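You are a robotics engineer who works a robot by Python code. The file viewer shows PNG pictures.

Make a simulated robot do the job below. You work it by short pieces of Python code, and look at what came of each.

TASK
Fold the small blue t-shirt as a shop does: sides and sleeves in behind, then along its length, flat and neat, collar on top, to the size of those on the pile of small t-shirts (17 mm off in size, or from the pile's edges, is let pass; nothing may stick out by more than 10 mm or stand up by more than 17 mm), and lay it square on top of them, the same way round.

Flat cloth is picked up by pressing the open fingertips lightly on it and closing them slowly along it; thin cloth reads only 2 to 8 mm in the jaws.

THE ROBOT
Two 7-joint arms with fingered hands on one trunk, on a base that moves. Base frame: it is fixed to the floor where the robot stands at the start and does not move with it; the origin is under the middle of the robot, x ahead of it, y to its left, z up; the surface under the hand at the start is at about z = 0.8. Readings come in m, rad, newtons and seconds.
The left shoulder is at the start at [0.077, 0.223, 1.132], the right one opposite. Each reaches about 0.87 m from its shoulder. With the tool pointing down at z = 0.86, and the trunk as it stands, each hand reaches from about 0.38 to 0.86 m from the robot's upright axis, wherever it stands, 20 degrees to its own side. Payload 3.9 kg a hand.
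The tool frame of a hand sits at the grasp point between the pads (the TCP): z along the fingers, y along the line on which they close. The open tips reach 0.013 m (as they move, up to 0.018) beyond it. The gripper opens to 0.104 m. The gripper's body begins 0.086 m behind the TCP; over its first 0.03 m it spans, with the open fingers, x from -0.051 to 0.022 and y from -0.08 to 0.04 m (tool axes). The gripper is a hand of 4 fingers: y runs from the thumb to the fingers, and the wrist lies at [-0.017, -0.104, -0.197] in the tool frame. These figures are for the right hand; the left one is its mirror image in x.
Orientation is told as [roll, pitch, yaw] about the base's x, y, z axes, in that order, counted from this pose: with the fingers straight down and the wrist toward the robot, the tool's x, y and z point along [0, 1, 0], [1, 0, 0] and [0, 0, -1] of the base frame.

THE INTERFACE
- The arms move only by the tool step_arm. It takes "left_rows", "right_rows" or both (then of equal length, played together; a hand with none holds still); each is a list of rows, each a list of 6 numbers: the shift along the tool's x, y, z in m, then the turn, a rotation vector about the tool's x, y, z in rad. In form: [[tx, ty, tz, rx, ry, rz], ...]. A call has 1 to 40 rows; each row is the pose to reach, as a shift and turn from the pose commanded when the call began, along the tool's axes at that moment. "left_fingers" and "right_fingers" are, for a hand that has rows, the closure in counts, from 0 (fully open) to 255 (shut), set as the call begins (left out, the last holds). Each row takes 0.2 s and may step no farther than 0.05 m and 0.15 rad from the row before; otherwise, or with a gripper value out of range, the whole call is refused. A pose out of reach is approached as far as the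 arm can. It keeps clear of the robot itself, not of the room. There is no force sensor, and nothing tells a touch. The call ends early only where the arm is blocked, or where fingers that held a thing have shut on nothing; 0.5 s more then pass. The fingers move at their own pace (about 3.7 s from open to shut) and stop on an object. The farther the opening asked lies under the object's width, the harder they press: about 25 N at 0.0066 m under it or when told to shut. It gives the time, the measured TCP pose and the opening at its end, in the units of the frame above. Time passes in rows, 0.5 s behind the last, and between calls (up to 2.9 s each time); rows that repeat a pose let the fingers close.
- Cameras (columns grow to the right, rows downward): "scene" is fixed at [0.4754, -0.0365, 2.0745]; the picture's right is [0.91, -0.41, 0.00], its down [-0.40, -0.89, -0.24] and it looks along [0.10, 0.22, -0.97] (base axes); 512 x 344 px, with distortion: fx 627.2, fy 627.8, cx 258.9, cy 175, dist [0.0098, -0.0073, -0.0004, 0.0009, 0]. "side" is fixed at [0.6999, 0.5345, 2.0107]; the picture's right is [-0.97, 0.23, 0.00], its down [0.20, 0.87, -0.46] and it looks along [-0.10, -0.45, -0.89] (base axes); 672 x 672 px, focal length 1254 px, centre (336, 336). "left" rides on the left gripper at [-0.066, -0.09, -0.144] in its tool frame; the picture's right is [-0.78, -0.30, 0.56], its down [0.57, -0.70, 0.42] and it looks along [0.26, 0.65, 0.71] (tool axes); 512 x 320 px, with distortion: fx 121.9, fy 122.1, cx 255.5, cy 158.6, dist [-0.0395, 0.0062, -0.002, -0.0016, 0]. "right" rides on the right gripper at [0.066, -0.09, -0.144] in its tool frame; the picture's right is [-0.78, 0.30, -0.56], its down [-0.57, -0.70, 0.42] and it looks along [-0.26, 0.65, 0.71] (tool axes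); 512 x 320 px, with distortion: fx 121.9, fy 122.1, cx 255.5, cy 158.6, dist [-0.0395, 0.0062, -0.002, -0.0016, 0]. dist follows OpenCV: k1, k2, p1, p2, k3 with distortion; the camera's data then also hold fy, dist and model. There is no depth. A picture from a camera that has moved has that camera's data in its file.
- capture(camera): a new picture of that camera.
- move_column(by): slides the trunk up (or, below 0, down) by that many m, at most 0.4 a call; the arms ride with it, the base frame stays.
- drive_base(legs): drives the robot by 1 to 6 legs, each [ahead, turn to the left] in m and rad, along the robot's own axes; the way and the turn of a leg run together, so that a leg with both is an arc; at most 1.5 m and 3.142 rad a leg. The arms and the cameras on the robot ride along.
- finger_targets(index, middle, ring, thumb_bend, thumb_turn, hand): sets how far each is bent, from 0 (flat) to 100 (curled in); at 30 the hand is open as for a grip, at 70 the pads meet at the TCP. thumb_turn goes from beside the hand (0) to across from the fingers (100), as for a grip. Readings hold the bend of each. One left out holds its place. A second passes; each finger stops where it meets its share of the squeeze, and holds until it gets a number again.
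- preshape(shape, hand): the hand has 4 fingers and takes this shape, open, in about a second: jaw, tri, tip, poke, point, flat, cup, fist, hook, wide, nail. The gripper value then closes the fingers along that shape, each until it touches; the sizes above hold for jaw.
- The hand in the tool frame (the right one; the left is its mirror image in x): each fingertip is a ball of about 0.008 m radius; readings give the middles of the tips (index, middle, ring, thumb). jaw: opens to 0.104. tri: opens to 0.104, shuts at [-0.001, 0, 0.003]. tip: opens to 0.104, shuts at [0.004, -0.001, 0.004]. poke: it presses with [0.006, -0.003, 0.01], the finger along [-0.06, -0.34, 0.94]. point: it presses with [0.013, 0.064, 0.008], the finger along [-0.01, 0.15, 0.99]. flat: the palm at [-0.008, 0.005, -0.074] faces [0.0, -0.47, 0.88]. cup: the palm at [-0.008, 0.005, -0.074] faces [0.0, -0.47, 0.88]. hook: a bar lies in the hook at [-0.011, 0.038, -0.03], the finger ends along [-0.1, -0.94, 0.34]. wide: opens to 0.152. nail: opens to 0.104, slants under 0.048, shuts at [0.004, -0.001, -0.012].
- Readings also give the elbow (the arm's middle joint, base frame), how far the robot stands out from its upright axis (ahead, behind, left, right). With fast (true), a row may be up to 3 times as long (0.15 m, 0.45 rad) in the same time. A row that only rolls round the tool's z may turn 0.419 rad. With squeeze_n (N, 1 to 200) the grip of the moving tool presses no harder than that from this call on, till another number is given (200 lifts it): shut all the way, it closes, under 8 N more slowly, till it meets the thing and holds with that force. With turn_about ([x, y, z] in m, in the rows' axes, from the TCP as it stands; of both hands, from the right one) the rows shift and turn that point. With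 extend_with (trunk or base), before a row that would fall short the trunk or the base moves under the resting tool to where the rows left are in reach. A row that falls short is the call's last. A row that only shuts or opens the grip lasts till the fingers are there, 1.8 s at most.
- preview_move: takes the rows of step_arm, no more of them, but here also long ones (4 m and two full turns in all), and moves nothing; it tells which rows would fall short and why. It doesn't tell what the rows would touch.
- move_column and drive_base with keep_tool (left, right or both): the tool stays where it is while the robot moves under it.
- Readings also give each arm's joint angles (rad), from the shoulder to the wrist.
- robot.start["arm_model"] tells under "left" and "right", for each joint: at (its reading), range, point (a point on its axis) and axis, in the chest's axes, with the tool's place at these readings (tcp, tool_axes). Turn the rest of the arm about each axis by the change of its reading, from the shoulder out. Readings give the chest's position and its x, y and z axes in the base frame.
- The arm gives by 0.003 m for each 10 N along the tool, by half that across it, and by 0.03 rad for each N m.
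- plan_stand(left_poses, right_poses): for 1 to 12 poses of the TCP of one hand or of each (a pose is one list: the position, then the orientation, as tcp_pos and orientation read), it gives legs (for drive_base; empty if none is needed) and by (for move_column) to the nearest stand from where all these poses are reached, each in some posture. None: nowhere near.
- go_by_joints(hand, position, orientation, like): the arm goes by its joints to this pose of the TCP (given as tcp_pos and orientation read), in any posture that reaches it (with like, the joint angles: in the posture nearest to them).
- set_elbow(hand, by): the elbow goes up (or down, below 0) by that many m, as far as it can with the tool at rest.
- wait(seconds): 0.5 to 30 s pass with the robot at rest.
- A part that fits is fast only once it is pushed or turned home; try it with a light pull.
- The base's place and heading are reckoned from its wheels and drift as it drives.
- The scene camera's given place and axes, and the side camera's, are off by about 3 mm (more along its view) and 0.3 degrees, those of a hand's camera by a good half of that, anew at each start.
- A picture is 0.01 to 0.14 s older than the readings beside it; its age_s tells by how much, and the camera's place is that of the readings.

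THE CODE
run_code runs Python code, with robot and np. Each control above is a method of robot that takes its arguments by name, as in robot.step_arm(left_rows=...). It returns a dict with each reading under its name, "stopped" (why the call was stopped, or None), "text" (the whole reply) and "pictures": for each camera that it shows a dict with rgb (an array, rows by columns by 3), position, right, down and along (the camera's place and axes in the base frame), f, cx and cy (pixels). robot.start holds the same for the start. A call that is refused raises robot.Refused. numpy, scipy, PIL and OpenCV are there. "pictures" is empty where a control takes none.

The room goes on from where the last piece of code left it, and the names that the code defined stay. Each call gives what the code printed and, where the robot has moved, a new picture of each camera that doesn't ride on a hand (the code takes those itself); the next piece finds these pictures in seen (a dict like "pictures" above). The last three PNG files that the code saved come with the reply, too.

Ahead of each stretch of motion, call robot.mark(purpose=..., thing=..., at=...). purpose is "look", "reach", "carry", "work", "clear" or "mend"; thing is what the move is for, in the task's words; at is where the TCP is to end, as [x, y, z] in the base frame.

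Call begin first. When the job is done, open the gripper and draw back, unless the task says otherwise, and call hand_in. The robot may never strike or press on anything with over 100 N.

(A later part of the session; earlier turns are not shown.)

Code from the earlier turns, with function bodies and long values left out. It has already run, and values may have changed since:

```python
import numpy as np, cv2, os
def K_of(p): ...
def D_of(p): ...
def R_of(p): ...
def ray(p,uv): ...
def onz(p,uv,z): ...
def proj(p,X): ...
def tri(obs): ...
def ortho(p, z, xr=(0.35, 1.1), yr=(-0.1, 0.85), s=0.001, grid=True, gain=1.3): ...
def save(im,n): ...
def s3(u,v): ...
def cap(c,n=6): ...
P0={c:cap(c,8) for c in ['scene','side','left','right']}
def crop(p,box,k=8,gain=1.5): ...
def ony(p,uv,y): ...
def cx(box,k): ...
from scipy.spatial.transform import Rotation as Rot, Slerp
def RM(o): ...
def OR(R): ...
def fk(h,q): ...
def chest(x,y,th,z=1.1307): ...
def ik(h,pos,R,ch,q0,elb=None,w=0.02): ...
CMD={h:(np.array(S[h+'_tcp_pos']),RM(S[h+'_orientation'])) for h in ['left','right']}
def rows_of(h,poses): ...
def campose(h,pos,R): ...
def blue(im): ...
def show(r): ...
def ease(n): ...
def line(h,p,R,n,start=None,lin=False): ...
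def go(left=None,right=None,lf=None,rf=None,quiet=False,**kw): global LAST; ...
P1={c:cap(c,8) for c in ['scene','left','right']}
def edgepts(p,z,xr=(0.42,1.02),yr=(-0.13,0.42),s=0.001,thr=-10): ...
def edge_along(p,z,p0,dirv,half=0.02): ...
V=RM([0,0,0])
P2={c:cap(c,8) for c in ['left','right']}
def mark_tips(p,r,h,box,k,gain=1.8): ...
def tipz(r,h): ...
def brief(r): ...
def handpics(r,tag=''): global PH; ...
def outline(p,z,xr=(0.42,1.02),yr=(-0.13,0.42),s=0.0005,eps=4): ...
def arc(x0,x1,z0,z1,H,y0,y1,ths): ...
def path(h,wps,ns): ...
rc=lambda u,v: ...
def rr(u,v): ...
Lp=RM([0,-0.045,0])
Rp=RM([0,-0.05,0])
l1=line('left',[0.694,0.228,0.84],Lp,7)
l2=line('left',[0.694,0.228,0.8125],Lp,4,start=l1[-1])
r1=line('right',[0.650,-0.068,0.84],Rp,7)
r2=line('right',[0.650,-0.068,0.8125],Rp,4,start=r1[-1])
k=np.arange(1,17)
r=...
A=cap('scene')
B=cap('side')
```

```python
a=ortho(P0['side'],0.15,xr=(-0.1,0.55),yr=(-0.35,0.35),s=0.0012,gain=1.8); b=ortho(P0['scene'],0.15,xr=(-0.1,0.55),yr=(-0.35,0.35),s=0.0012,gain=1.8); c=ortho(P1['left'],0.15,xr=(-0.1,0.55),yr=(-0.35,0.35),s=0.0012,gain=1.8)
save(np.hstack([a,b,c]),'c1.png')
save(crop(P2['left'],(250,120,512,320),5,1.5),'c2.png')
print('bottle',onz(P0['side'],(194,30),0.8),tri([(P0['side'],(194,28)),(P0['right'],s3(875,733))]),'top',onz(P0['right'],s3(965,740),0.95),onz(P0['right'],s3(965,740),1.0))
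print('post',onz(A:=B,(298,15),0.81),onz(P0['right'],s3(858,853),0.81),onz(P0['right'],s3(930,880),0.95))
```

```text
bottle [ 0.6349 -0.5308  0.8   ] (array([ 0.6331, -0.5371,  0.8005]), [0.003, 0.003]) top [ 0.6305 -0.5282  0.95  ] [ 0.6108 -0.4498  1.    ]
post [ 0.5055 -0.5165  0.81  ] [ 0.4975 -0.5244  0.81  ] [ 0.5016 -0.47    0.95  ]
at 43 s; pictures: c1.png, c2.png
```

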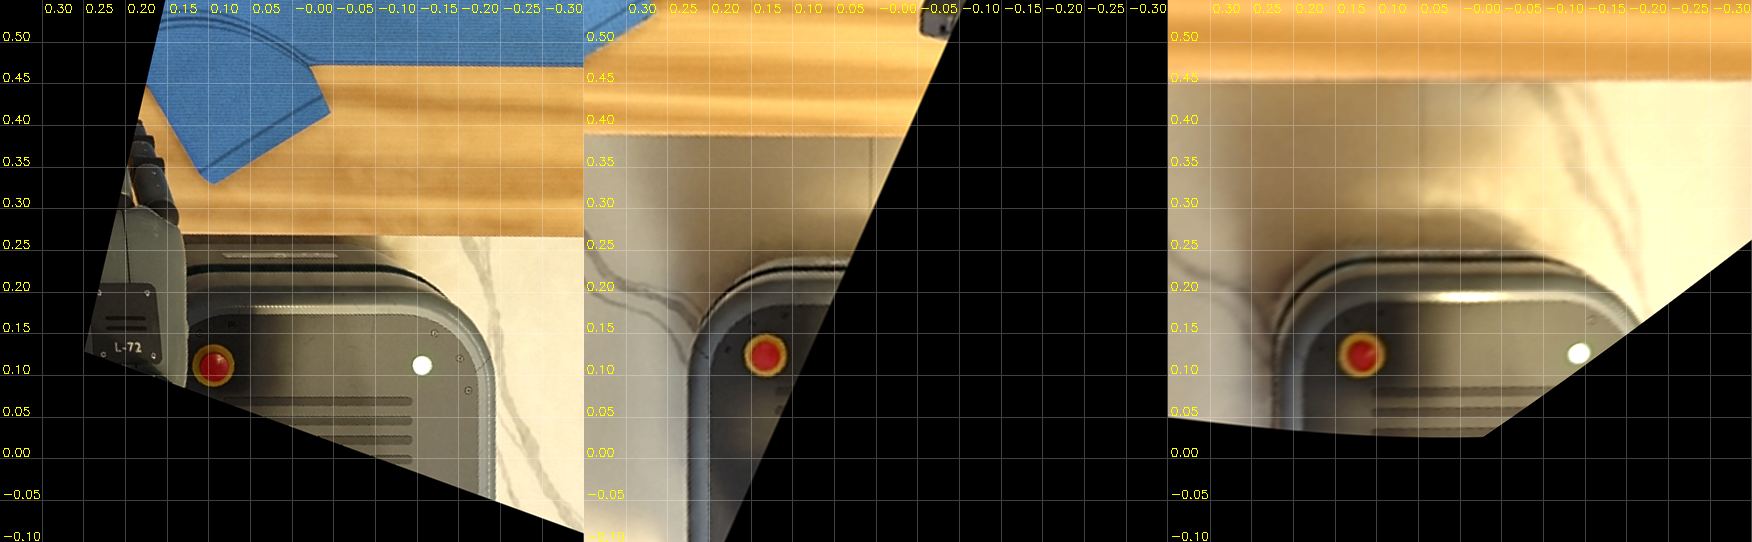

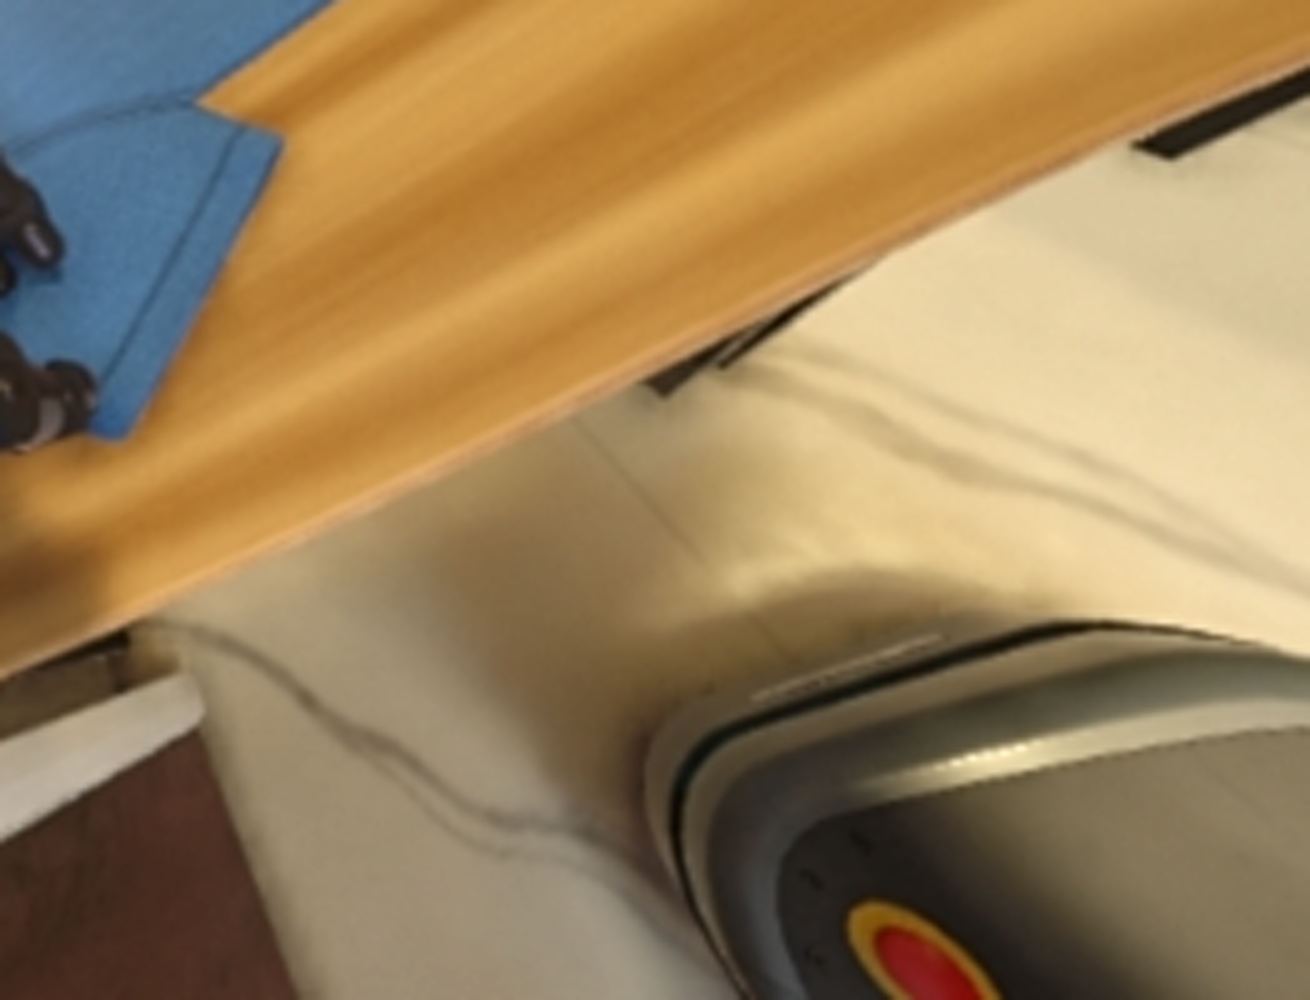

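```python
robot.mark(purpose='mend',thing='small blue t-shirt, pleat under the near flap',at=[0.642,0.265,0.813])
r=go(left=line('left',[0.642,0.265,0.875],V,5),right=line('right',[0.74,0.0,0.885],RM([0,0,0.15]),5),lf=235,rf=150)
r=robot.drive_base(legs=[[0.107,0.8],[0.107,-0.8]],keep_tool='both'); print(r['text']); LAST=r
show(r)
```

```text
left tcp [0.6424 0.2649 0.875 ] err mm [ 0.4 -0.1  0. ] ori [0.002, -0.007, 0.002] open 0.0076 bend [67.0, 67.0, 66.0, 67.0, 100.0] elbow [0.2269, 0.3861, 0.9428]
right tcp [0.7397 0.0002 0.8848] err mm [-0.3  0.2 -0.2] ori [0.002, 0.002, 0.152] open 0.0421 bend [54.0, 54.0, 53.0, 54.0, 100.0] elbow [0.3731, -0.25, 1.0891]
stopped None t 44.6 chest [0.0004, -0.0002, 1.1301] out [0.81, 0.24, 0.46, 0.32]
time: 58.5
left_tcp_pos: [0.6405, 0.2608, 0.8746]
left_orientation: [-0.003, 0.002, -0.002]
left_opening: 0.0076
left_shape: jaw
left_bend: [67.0, 67.0, 66.0, 67.0, 100.0]
left_fingertips: [[-0.0079, 0.0116, 0.0042], [0.0108, 0.0124, 0.0042], [0.0316, 0.0124, 0.0009], [0.0009, -0.0127, 0.0032]]
left_joint angles: [0.061, 0.681, -0.44, 2.482, 0.239, -1.642, 0.792]
left_elbow: [0.3019, 0.473, 0.9011]
right_tcp_pos: [0.7374, -0.0049, 0.8848]
right_orientation: [-0.005, 0.004, 0.148]
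right_opening: 0.0421
right_shape: jaw
right_bend: [54.0, 54.0, 53.0, 54.0, 100.0]
right_fingertips: [[0.0088, 0.0288, 0.0035], [-0.0104, 0.0292, 0.0037], [-0.0318, 0.0282, -0.0001], [0.0003, -0.0306, 0.0025]]
right_joint angles: [0.942, 1.005, -0.866, 1.918, -2.276, 1.29, -2.236]
right_elbow: [0.4779, -0.3409, 1.0729]
trunk travel left (down, up): [-0.584, 0.356]
robot x, y, heading: [0.1854, 0.0768, 0.004]
stands out: [0.62, 0.24, 0.47, 0.49]
chest position: [0.1891, 0.0781, 1.1312]
chest axes: [[1.0, 0.0027, -0.0002], [-0.0027, 1.0, -0.0002], [0.0002, 0.0002, 1.0]]
left tcp [0.6405 0.2608 0.8746] err mm [-1.5 -4.2 -0.4] ori [-0.003, 0.002, -0.002] open 0.0076 bend [67.0, 67.0, 66.0, 67.0, 100.0] elbow [0.3019, 0.473, 0.9011]
right tcp [ 0.7374 -0.0049  0.8848] err mm [-2.6 -4.9 -0.2] ori [-0.005, 0.004, 0.148] open 0.0421 bend [54.0, 54.0, 53.0, 54.0, 100.0] elbow [0.4779, -0.3409, 1.0729]
stopped None t 58.5 chest [0.1891, 0.0781, 1.1312] out [0.62, 0.24, 0.47, 0.49]
at 58 s; pictures: scene, side
```

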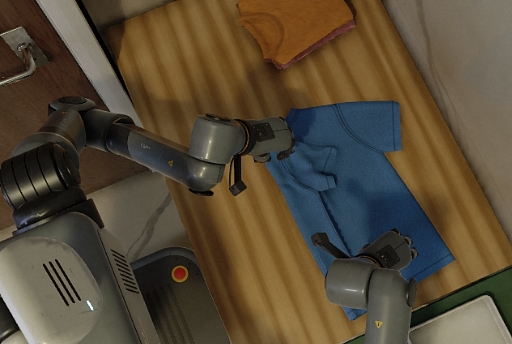

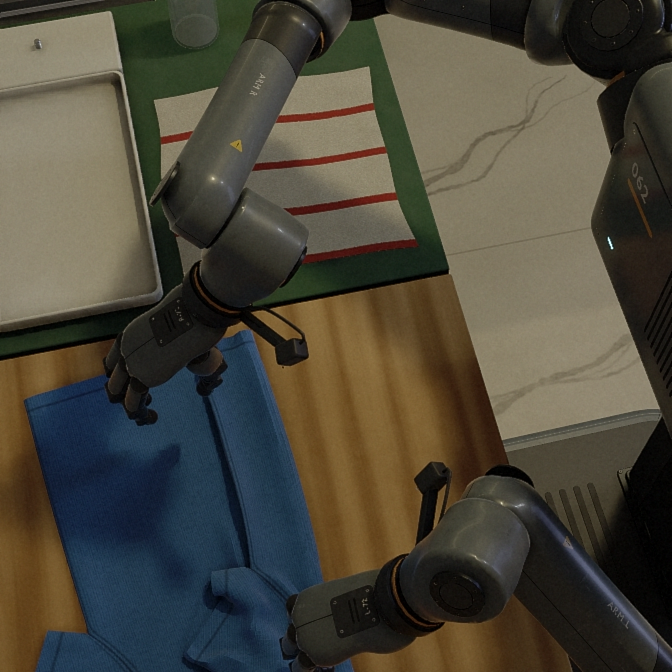

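```python
for h in ['left','right']: CMD[h]=(np.array(LAST[h+'_tcp_pos']),RM(LAST[h+'_orientation']))
handpics(LAST); A=cap('scene'); B=cap('side')
kw=dict(xr=(0.55,1.0),yr=(-0.13,0.42),s=0.0005,gain=1.7)
save(ortho(A,0.80,**kw),'c1.png'); save(ortho(PH['left'],0.797,**kw),'c2.png'); save(ortho(PH['right'],0.799,**kw),'c3.png')
for nm,p0,dv in [('far side',(0.886,0.02),(1,0)),('far side',(0.869,0.14),(1,0)),('fold',(0.632,0.12),(1,0)),('fold',(0.638,0.0),(1,0)),('hem',(0.86,-0.073),(0,1)),('sleeve hem',(0.92,0.225),(0.92,-0.4)),('sleeve low',(0.88,0.186),(0.26,0.96))]:
    print(nm,p0,[round(float(edge_along(p,z,p0,dv,0.025))*1000,1) for p,z in [(A,0.80),(B,0.806),(PH['left'],0.797),(PH['right'],0.799)]])
```

```text
far side (0.886, 0.02) [0.2, 1.8, -2.4, -0.2]
far side (0.869, 0.14) [1.4, 3.0, 0.6, 0.6]
fold (0.632, 0.12) [0.6, -0.0, 4.2, -2.0]
fold (0.638, 0.0) [-2.4, 0.2, 3.4, -2.4]
hem (0.86, -0.073) [0.2, -4.4, 4.2, nan]
sleeve hem (0.92, 0.225) [2.0, nan, 6.6, 9.2]
sleeve low (0.88, 0.186) [0.8, -2.0, 3.2, -6.8]
at 58 s; pictures: c1.png, c2.png, c3.png
```

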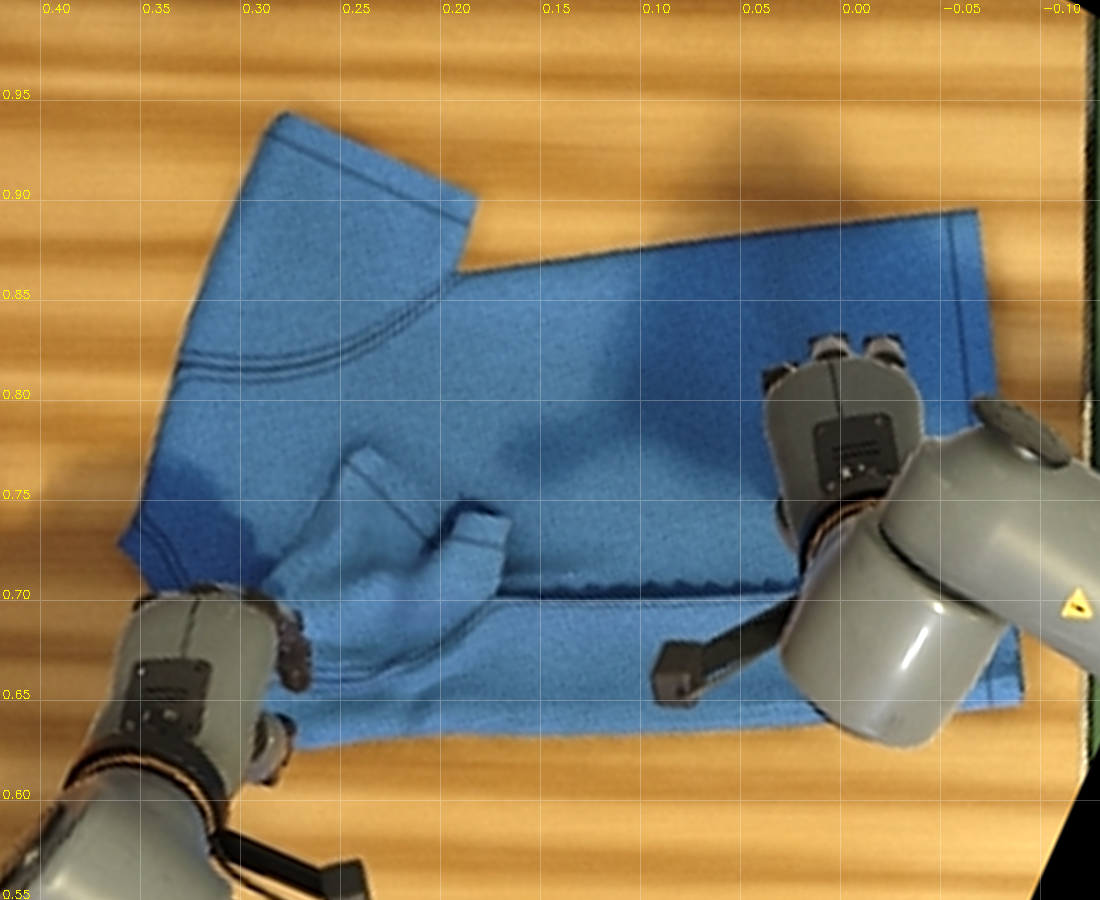

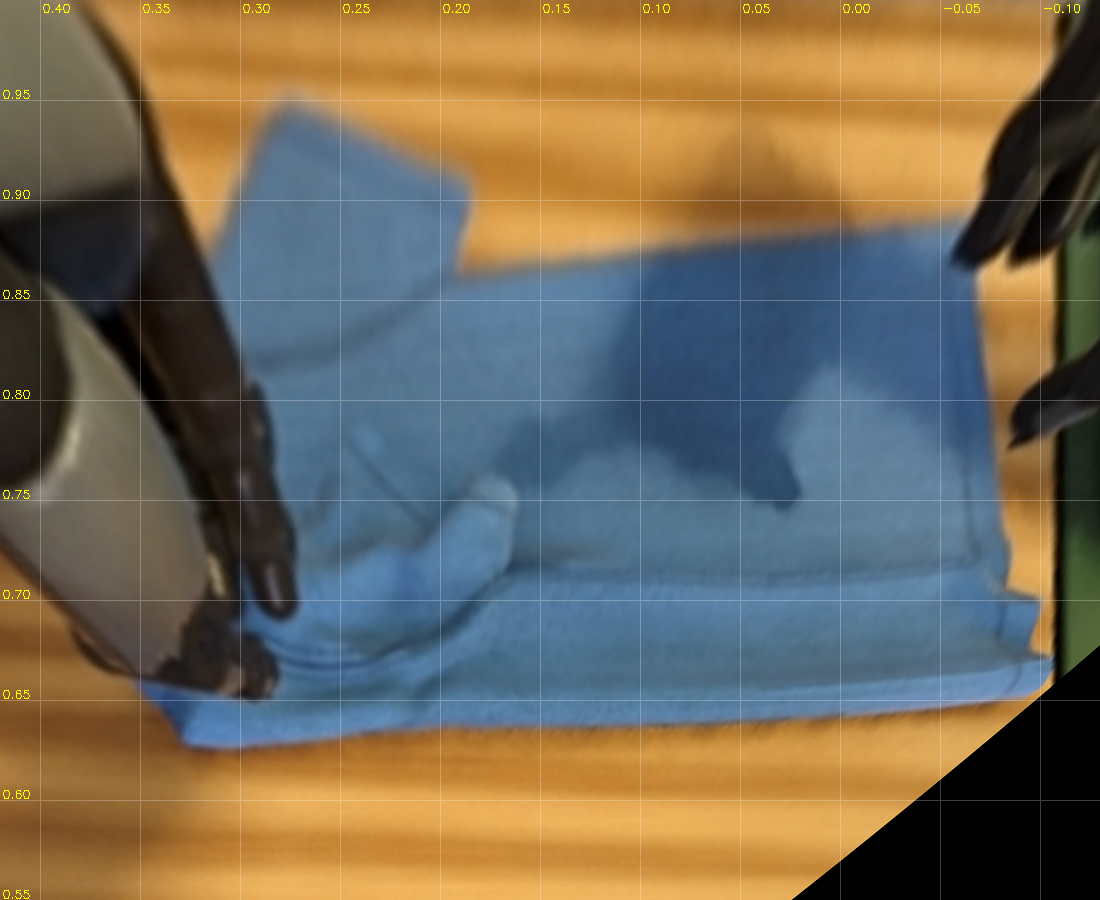

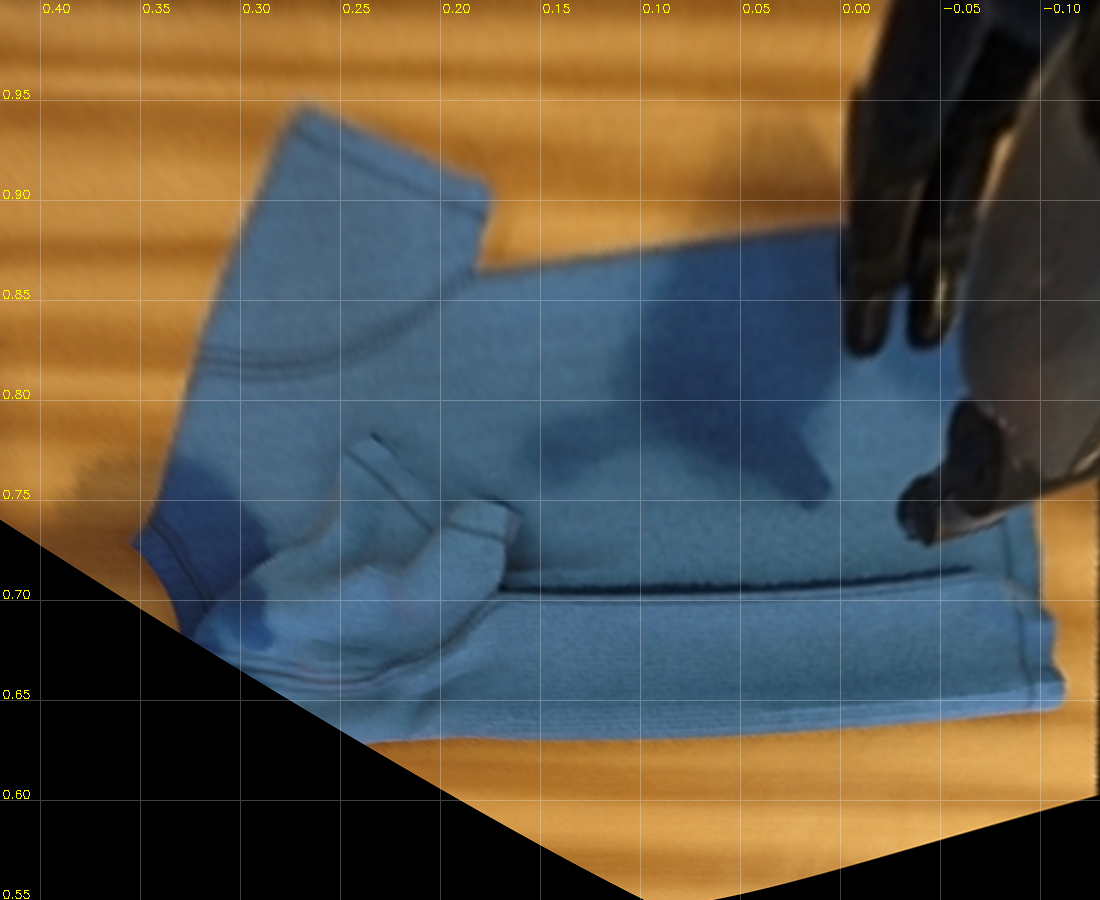

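```python
robot.mark(purpose='mend',thing='small blue t-shirt, pleat under the near flap',at=[0.88,0.246,0.81])
Ra=RM([0,-0.02,0.5]); Rb=RM([0,-0.02,0.42])
r1=line('right',[0.85,0.26,0.845],Ra,9); r2=line('right',[0.85,0.26,0.8105],Ra,4,start=r1[-1])
l1=line('left',[0.640,0.268,0.845],V,9); l2=line('left',[0.640,0.268,0.8115],V,4,start=l1[-1])
pv=robot.preview_move(left_rows=rows_of('left',l1+l2),right_rows=rows_of('right',r1+r2+[(np.array([0.88,0.246,0.81]),Rb)])[1:]); print(pv['text'])
r=go(left=l1+l2,right=r1+r2,lf=248,rf=150,quiet=True); brief(r); show(r)
```

```text
every row is in reach
left fingertips at the last pose, as now bent (base frame): [[0.652, 0.26, 0.808], [0.651, 0.279, 0.808], [0.651, 0.299, 0.811], [0.627, 0.268, 0.809]]
right fingertips at the last pose, as now bent (base frame): [[0.903, 0.266, 0.807], [0.911, 0.248, 0.807], [0.919, 0.228, 0.811], [0.853, 0.234, 0.807]]
l cmd [0.64   0.268  0.8115] err [-0.3  0.1  0.8] ori [-0.002, 0.002, -0.002] op 0.0036 tips y,z [[8.5, 8.8, 8.8, -9.8], [4.1, 3.8, 1.2, 2.7]]
r cmd [0.85   0.26   0.8105] err [0.1 0.7 0.8] ori [0.005, -0.021, 0.499] op 0.0425 tips y,z [[28.8, 29.2, 28.2, -30.6], [3.5, 3.7, -0.1, 2.5]]
left tcp [0.6397 0.2681 0.8123] err mm [-0.3  0.1  0.8] ori [-0.002, 0.002, -0.002] open 0.0036 bend [70.0, 69.0, 69.0, 69.0, 100.0] elbow [0.2649, 0.4751, 0.8988]
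right tcp [0.8501 0.2607 0.8113] err mm [0.1 0.7 0.8] ori [0.005, -0.021, 0.499] open 0.0425 bend [54.0, 54.0, 53.0, 54.0, 100.0] elbow [0.548, -0.0689, 1.0612]
stopped None t 61.6 chest [0.1888, 0.0781, 1.132] out [0.73, 0.24, 0.47, 0.29]
at 62 s; pictures: scene, side
```

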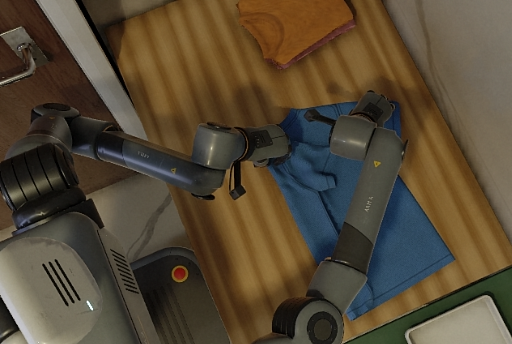

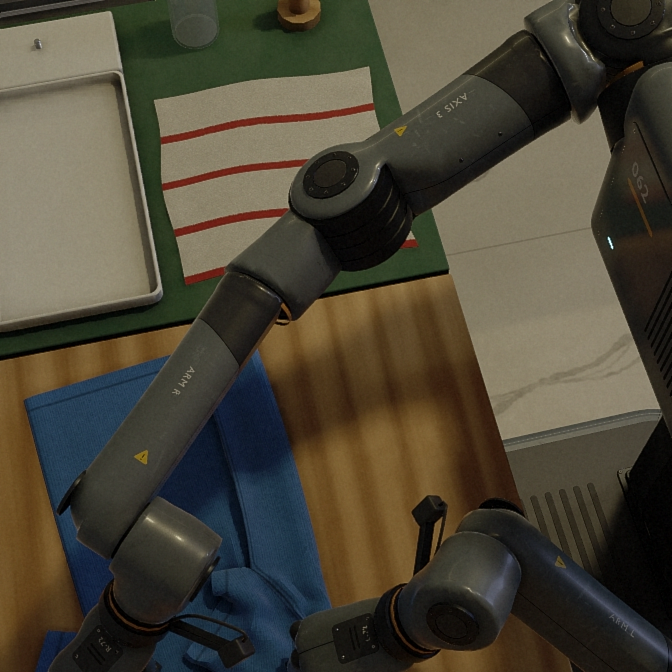

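```python
r=go(left=line('left',[0.640,0.268,0.8098],V,1)*8,right=[(np.array([0.85,0.26,0.81]),Ra)]+line('right',[0.881,0.247,0.81],Rb,7,start=(np.array([0.85,0.26,0.81]),Ra)),quiet=True); brief(r)
handpics(r); A=cap('scene'); B=cap('side')
save(ortho(A,0.80,**kw),'c1.png'); save(ortho(PH['left'],0.797,**kw),'c2.png'); save(crop(PH['right'],(0,60,400,320),3,1.7),'c3.png')
```

```text
l cmd [0.64   0.268  0.8098] err [-0.6  0.2  1.9] ori [-0.002, -0.002, -0.001] op 0.0032 tips y,z [[8.3, 8.8, 8.8, -9.8], [4.0, 3.8, 1.2, 2.7]]
r cmd [0.881 0.247 0.81 ] err [-0.4  0.1  0.9] ori [-0.003, -0.019, 0.424] op 0.0436 tips y,z [[28.8, 29.2, 28.2, -31.5], [3.5, 3.7, -0.1, 2.2]]
at 64 s; pictures: scene, side, c1.png, c2.png, c3.png
```

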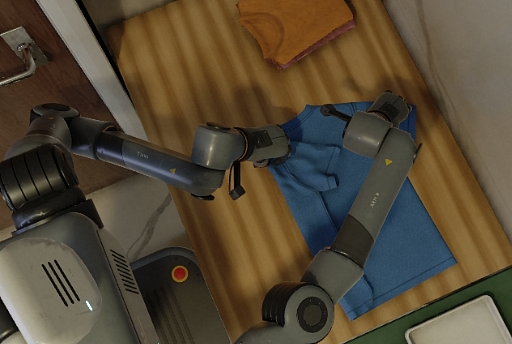

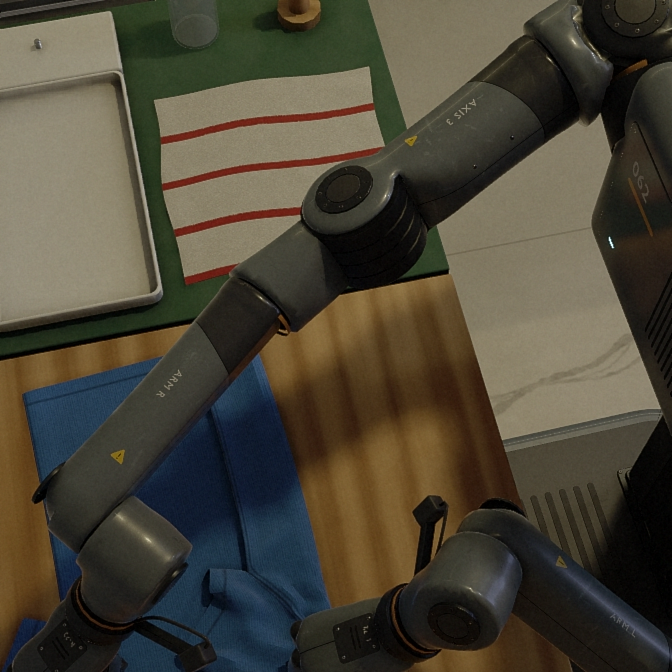

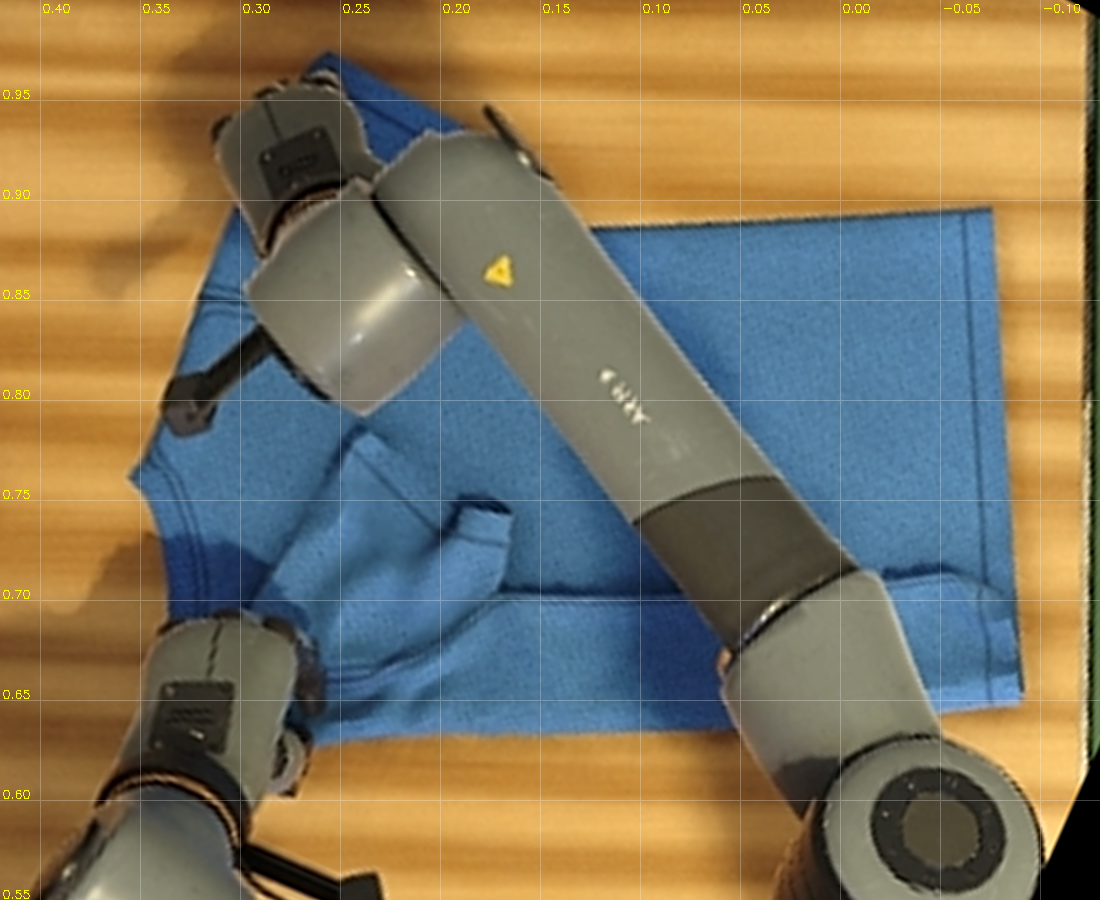

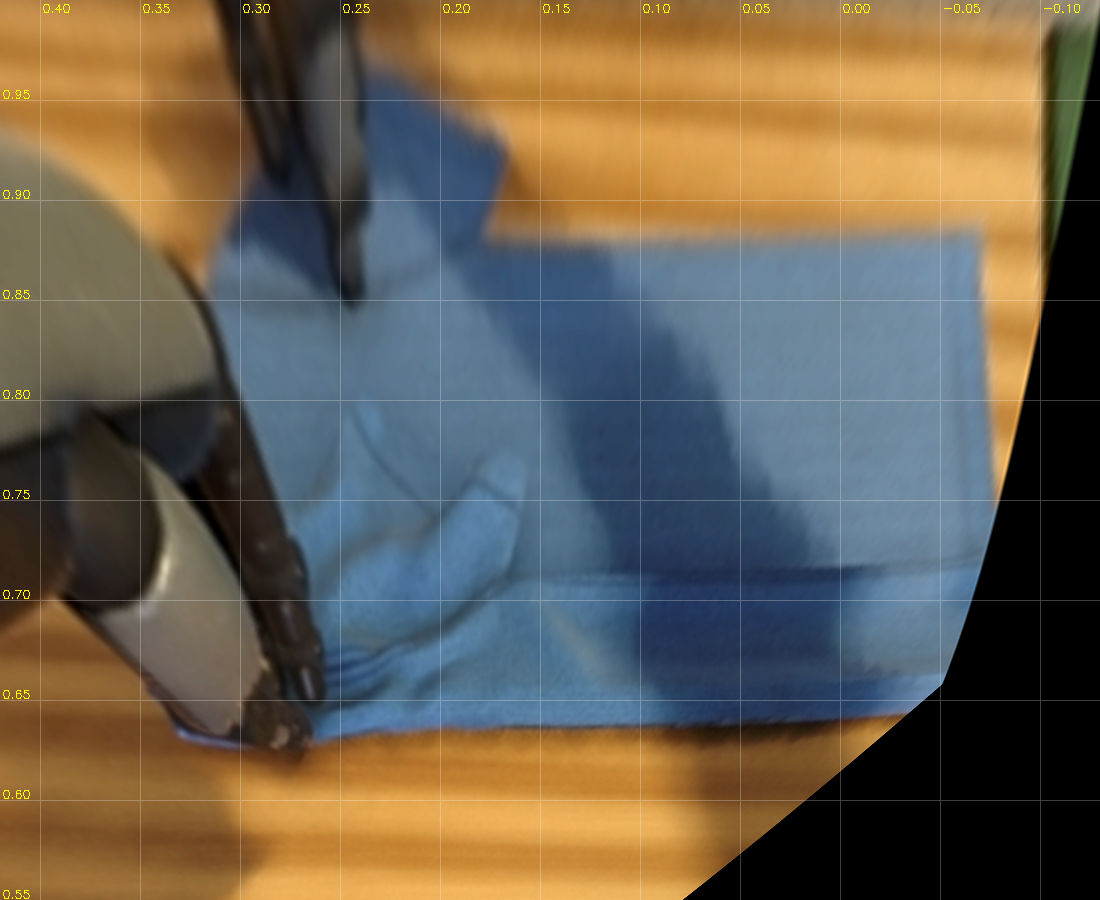

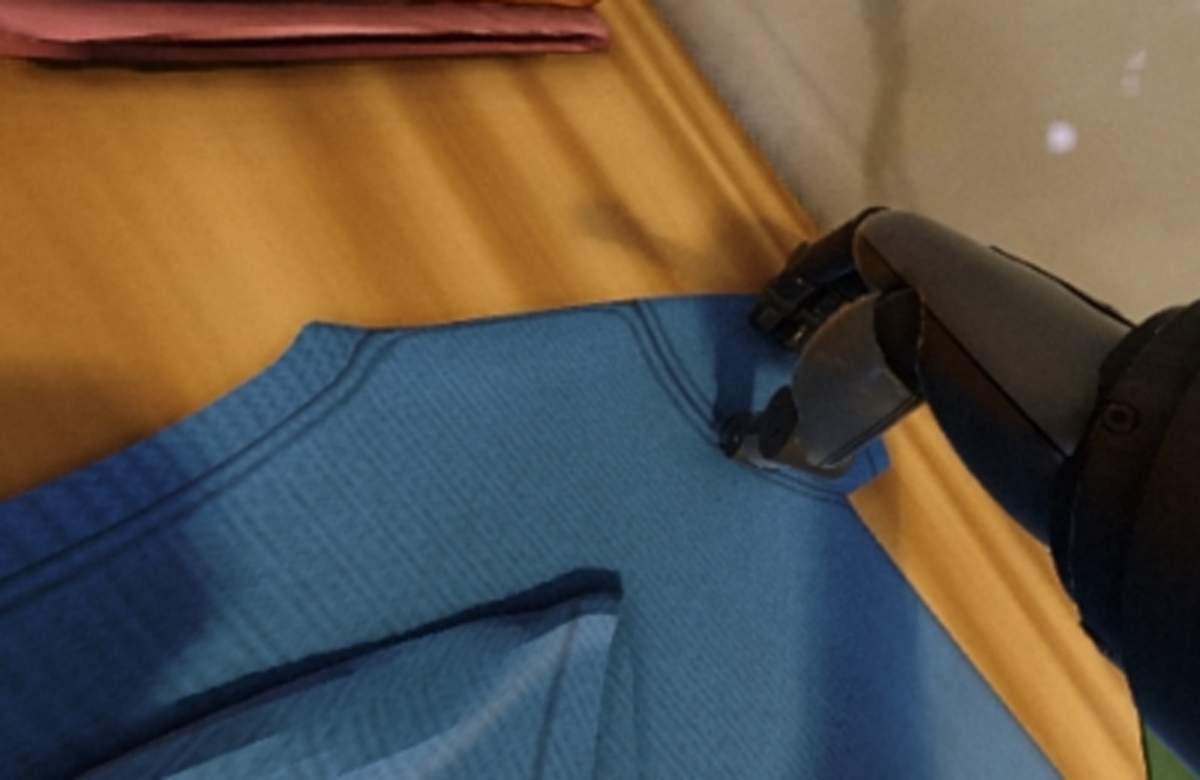

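```python
PR_pile=PH['right']
robot.mark(purpose='reach',thing='small blue t-shirt, far sleeve and hem corner',at=[0.938,0.235,0.81])
def smooth(h,wps,n):
    # flowing path through waypoints (position spline by chord length, rotation slerp)
    from scipy.interpolate import PchipInterpolator
    ps=np.array([CMD[h][0]]+[np.array(w[0],float) for w in wps]); Rs=Rot.from_matrix([CMD[h][1]]+[w[1] for w in wps])
    t=np.r_[0,[w[2] for w in wps]].astype(float)
    f=PchipInterpolator(t,ps); sl=Slerp(t,Rs); ts=np.arange(1,n+1)*t[-1]/n
    return [(f(x),sl(min(x,t[-1])).as_matrix()) for x in ts]
Lf=RM([0,-0.014,-0.35]); Rf=RM([0,-0.014,0.05])
lw=[([0.640,0.268,0.835],V,2),([0.67,0.266,0.875],V,5),([0.80,0.255,0.88],RM([0,0,-0.15]),9),([0.935,0.236,0.85],Lf,14),([0.938,0.235,0.832],Lf,16)]
rw=[([0.881,0.245,0.835],Rb,2),([0.875,0.17,0.87],RM([0,0,0.35]),5),([0.872,0.02,0.87],RM([0,0,0.15]),9),([0.874,-0.06,0.845],Rf,14),([0.874,-0.062,0.832],Rf,16)]
r=go(left=smooth('left',lw,16),right=smooth('right',rw,16),lf=145,rf=160)
print(r['left_fingertips'],r['right_fingertips'])
handpics(r); A=cap('scene'); B=cap('side')
save(ortho(A,0.80,**kw),'c1.png')
save(np.hstack([ortho(PH['left'],0.798,xr=(0.83,1.02),yr=(0.13,0.31),s=0.00025,gain=1.6),ortho(PH['right'],0.799,xr=(0.8,0.99),yr=(-0.13,0.05),s=0.00025,gain=1.8)]),'c2.png')
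save(np.vstack([crop(PH['left'],(100,80,512,320),3,1.6),crop(PR_pile,(0,0,412,160),3,1.8)]),'c3.png')
```

```text
left tcp [0.6437 0.2682 0.8507] err mm [0. 0. 0.] ori [-0.004, 0.002, -0.002] open 0.045 bend [53.0, 53.0, 53.0, 52.0, 100.0] elbow [0.2871, 0.4739, 0.9]
right tcp [0.879  0.232  0.8493] err mm [0. 0. 0.] ori [0.0, -0.014, 0.399] open 0.0378 bend [55.0, 55.0, 55.0, 56.0, 100.0] elbow [0.556, -0.0769, 1.083]
stopped stopped in row 4 (right hand): the held thing left the tool; the commanded pose is now the measured one t 65.1 chest [0.1886, 0.0788, 1.1318] out [0.76, 0.24, 0.47, 0.29]
time: 65.1
left_tcp_pos: [0.6437, 0.2682, 0.8507]
left_orientation: [-0.004, 0.002, -0.002]
left_opening: 0.045
left_shape: jaw
left_bend: [53.0, 53.0, 53.0, 52.0, 100.0]
left_fingertips: [[-0.008, 0.0302, 0.0041], [0.0107, 0.0301, 0.0046], [0.0316, 0.0298, 0.0], [-0.0002, -0.0321, 0.0032]]
left_joint angles: [0.009, 0.684, -0.445, 2.438, 0.208, -1.555, 0.773]
left_elbow: [0.2871, 0.4739, 0.9]
right_tcp_pos: [0.879, 0.232, 0.8493]
right_orientation: [0.0, -0.014, 0.399]
right_opening: 0.0378
right_shape: jaw
right_bend: [55.0, 55.0, 55.0, 56.0, 100.0]
right_fingertips: [[0.0088, 0.0269, 0.004], [-0.0111, 0.027, 0.0046], [-0.0323, 0.0272, -0.0001], [-0.0001, -0.0282, 0.0029]]
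right_joint angles: [1.36, 0.115, -1.016, 0.644, -2.208, 0.918, -2.716]
right_elbow: [0.556, -0.0769, 1.083]
left joints allow a turn about the tool's z of: [2.443, -0.698]
right joints allow a turn about the tool's z of: [0.698, -0.175]
trunk travel left (down, up): [-0.585, 0.355]
robot x, y, heading: [0.1853, 0.0768, 0.004]
stands out: [0.76, 0.24, 0.47, 0.29]
chest position: [0.1886, 0.0788, 1.1318]
chest axes: [[1.0, 0.0035, 0.0], [-0.0035, 1.0, -0.0008], [0.0, 0.0008, 1.0]]
stopped in row 4 (right hand): the held thing left the tool; the commanded pose is now the measured one
[[-0.008, 0.0302, 0.0041], [0.0107, 0.0301, 0.0046], [0.0316, 0.0298, 0.0], [-0.0002, -0.0321, 0.0032]] [[0.0088, 0.0269, 0.004], [-0.0111, 0.027, 0.0046], [-0.0323, 0.0272, -0.0001], [-0.0001, -0.0282, 0.0029]]
Traceback (most recent call last):
  File "code30", line 18, in <module>
    save(np.hstack([ortho(PH['left'],0.798,xr=(0.83,1.02),yr=(0.13,0.31),s=0.00025,gain=1.6),ortho(PH['right'],0.799,xr=(0.8,0.99),yr=(-0.13,0.05),s=0.00025,gain=1.8)]),'c2.png')
         ~~~~~~~~~^^^^^^^^^^^^^^^^^^^^^^^^^^^^^^^^^^^^^^^^^^^^^^^^^^^^^^^^^^^^^^^^^^^^^^^^^^^^^^^^^^^^^^^^^^^^^^^^^^^^^^^^^^^^^^^^^^^^^^^^^^^^^^^^^^^^^^^^^^^^^^^^^^^^^^
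ValueError: all the input array dimensions except for the concatenation axis must match exactly, but along dimension 0, the array at index 0 has size 761 and the array at index 1 has size 760
at 65 s; pictures: scene, side, h.png, c1.png
```

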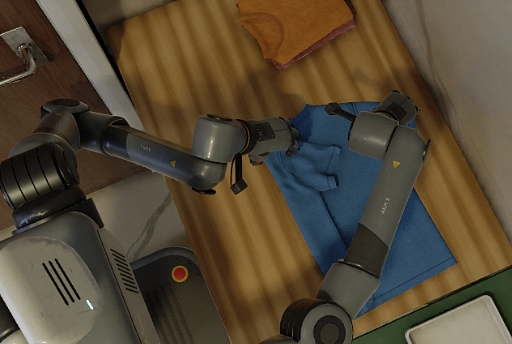

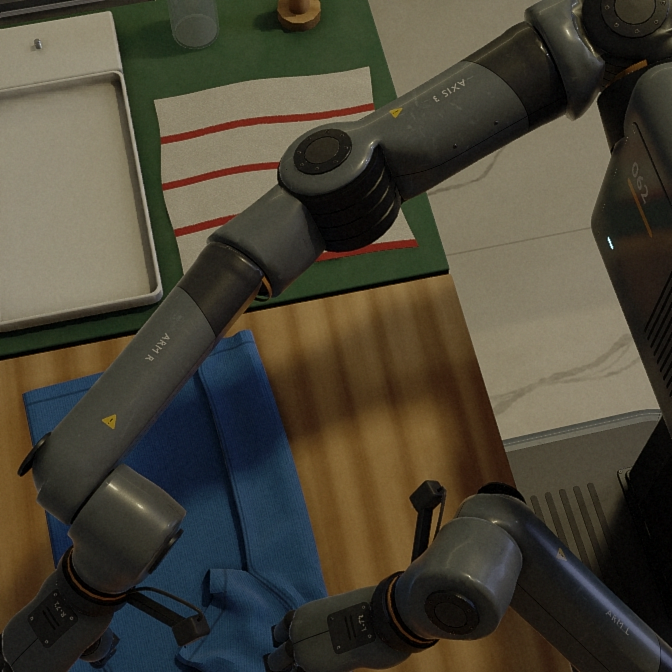

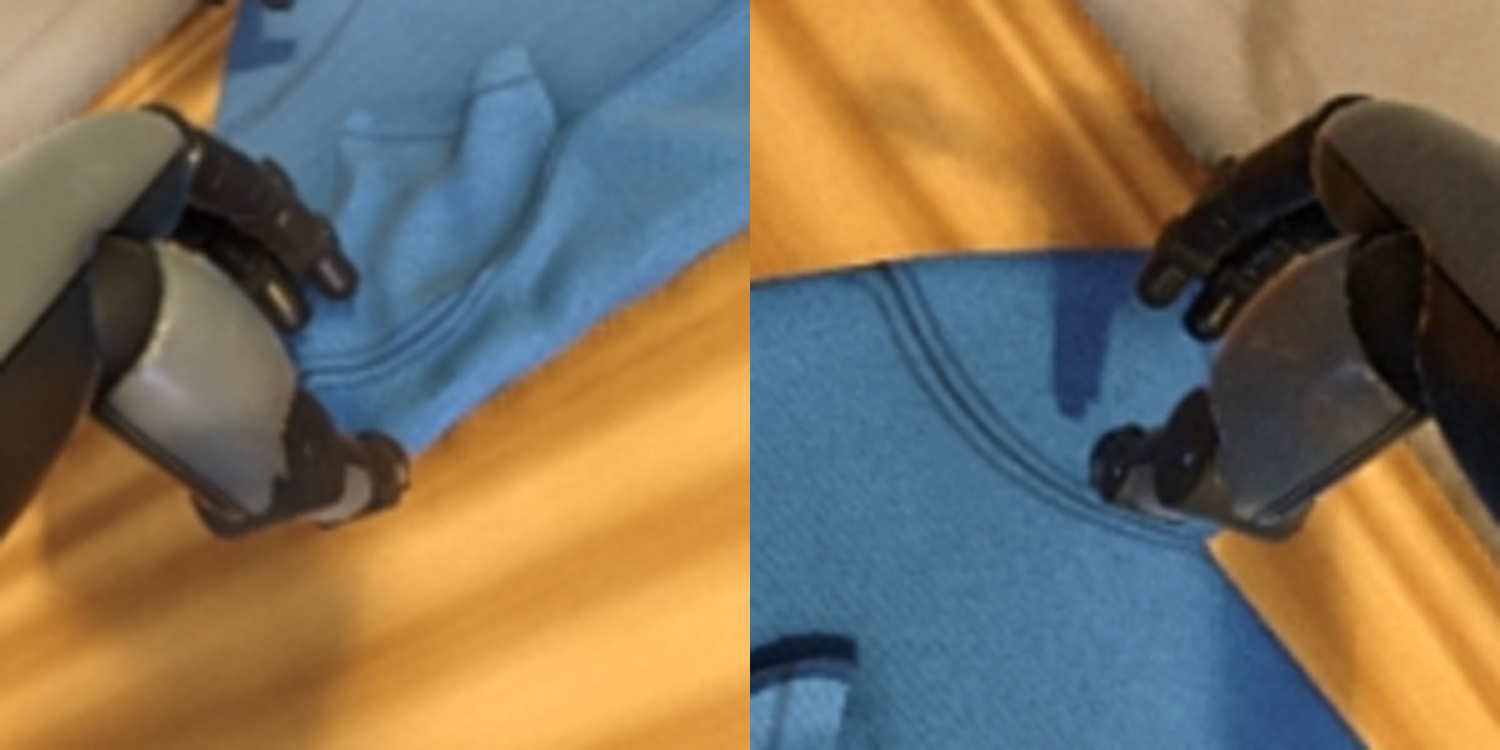

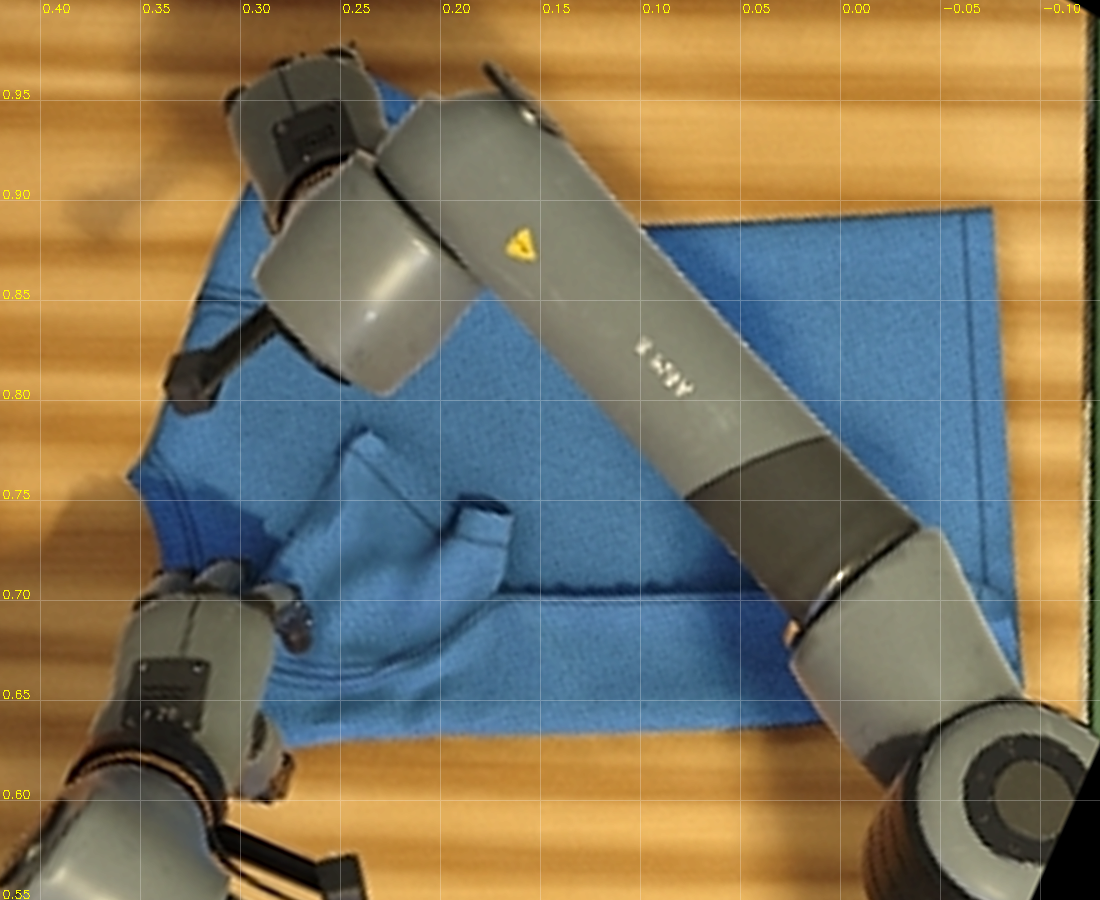

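```python
lw=[([0.68,0.266,0.875],V,3),([0.80,0.255,0.88],RM([0,0,-0.15]),7),([0.935,0.236,0.85],Lf,12),([0.938,0.235,0.832],Lf,14)]
rw=[([0.875,0.16,0.87],RM([0,0,0.33]),3),([0.872,0.02,0.87],RM([0,0,0.15]),7),([0.874,-0.06,0.845],Rf,12),([0.874,-0.062,0.832],Rf,14)]
r=go(left=smooth('left',lw,14),right=smooth('right',rw,14))
print(r['left_fingertips'],r['right_fingertips'])
handpics(r); A=cap('scene'); B=cap('side')
def hs(ims):
    H=min(i.shape[0] for i in ims); return np.hstack([i[:H] for i in ims])
def vs(ims):
    W=min(i.shape[1] for i in ims); return np.vstack([i[:,:W] for i in ims])
save(ortho(A,0.80,**kw),'c1.png')
save(hs([ortho(PH['left'],0.798,xr=(0.83,1.02),yr=(0.13,0.31),s=0.00025,gain=1.6),ortho(PH['right'],0.799,xr=(0.8,0.99),yr=(-0.13,0.05),s=0.00025,gain=1.8)]),'c2.png')
save(vs([crop(PH['left'],(100,80,512,320),3,1.6),crop(PR_pile,(0,0,412,160),3,1.8)]),'c3.png')
```

```text
left tcp [0.938  0.2343 0.8319] err mm [ 0.  -0.7 -0.1] ori [0.0, -0.01, -0.351] open 0.045 bend [53.0, 53.0, 53.0, 52.0, 100.0] elbow [0.5071, 0.376, 0.9829]
right tcp [ 0.8743 -0.0623  0.8314] err mm [ 0.3 -0.3 -0.6] ori [-0.002, -0.011, 0.052] open 0.0382 bend [55.0, 55.0, 55.0, 56.0, 100.0] elbow [0.5091, -0.304, 1.075]
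stopped None t 68.4 chest [0.189, 0.0781, 1.1317] out [0.82, 0.24, 0.37, 0.46]
[[-0.0099, 0.0312, 0.0046], [0.0107, 0.0301, 0.0046], [0.0316, 0.0298, 0.0], [0.0006, -0.0309, 0.0034]] [[0.0088, 0.0269, 0.004], [-0.0111, 0.027, 0.0046], [-0.0323, 0.0272, -0.0001], [-0.0001, -0.0282, 0.0029]]
at 68 s; pictures: scene, side, c1.png, c2.png, c3.png
```

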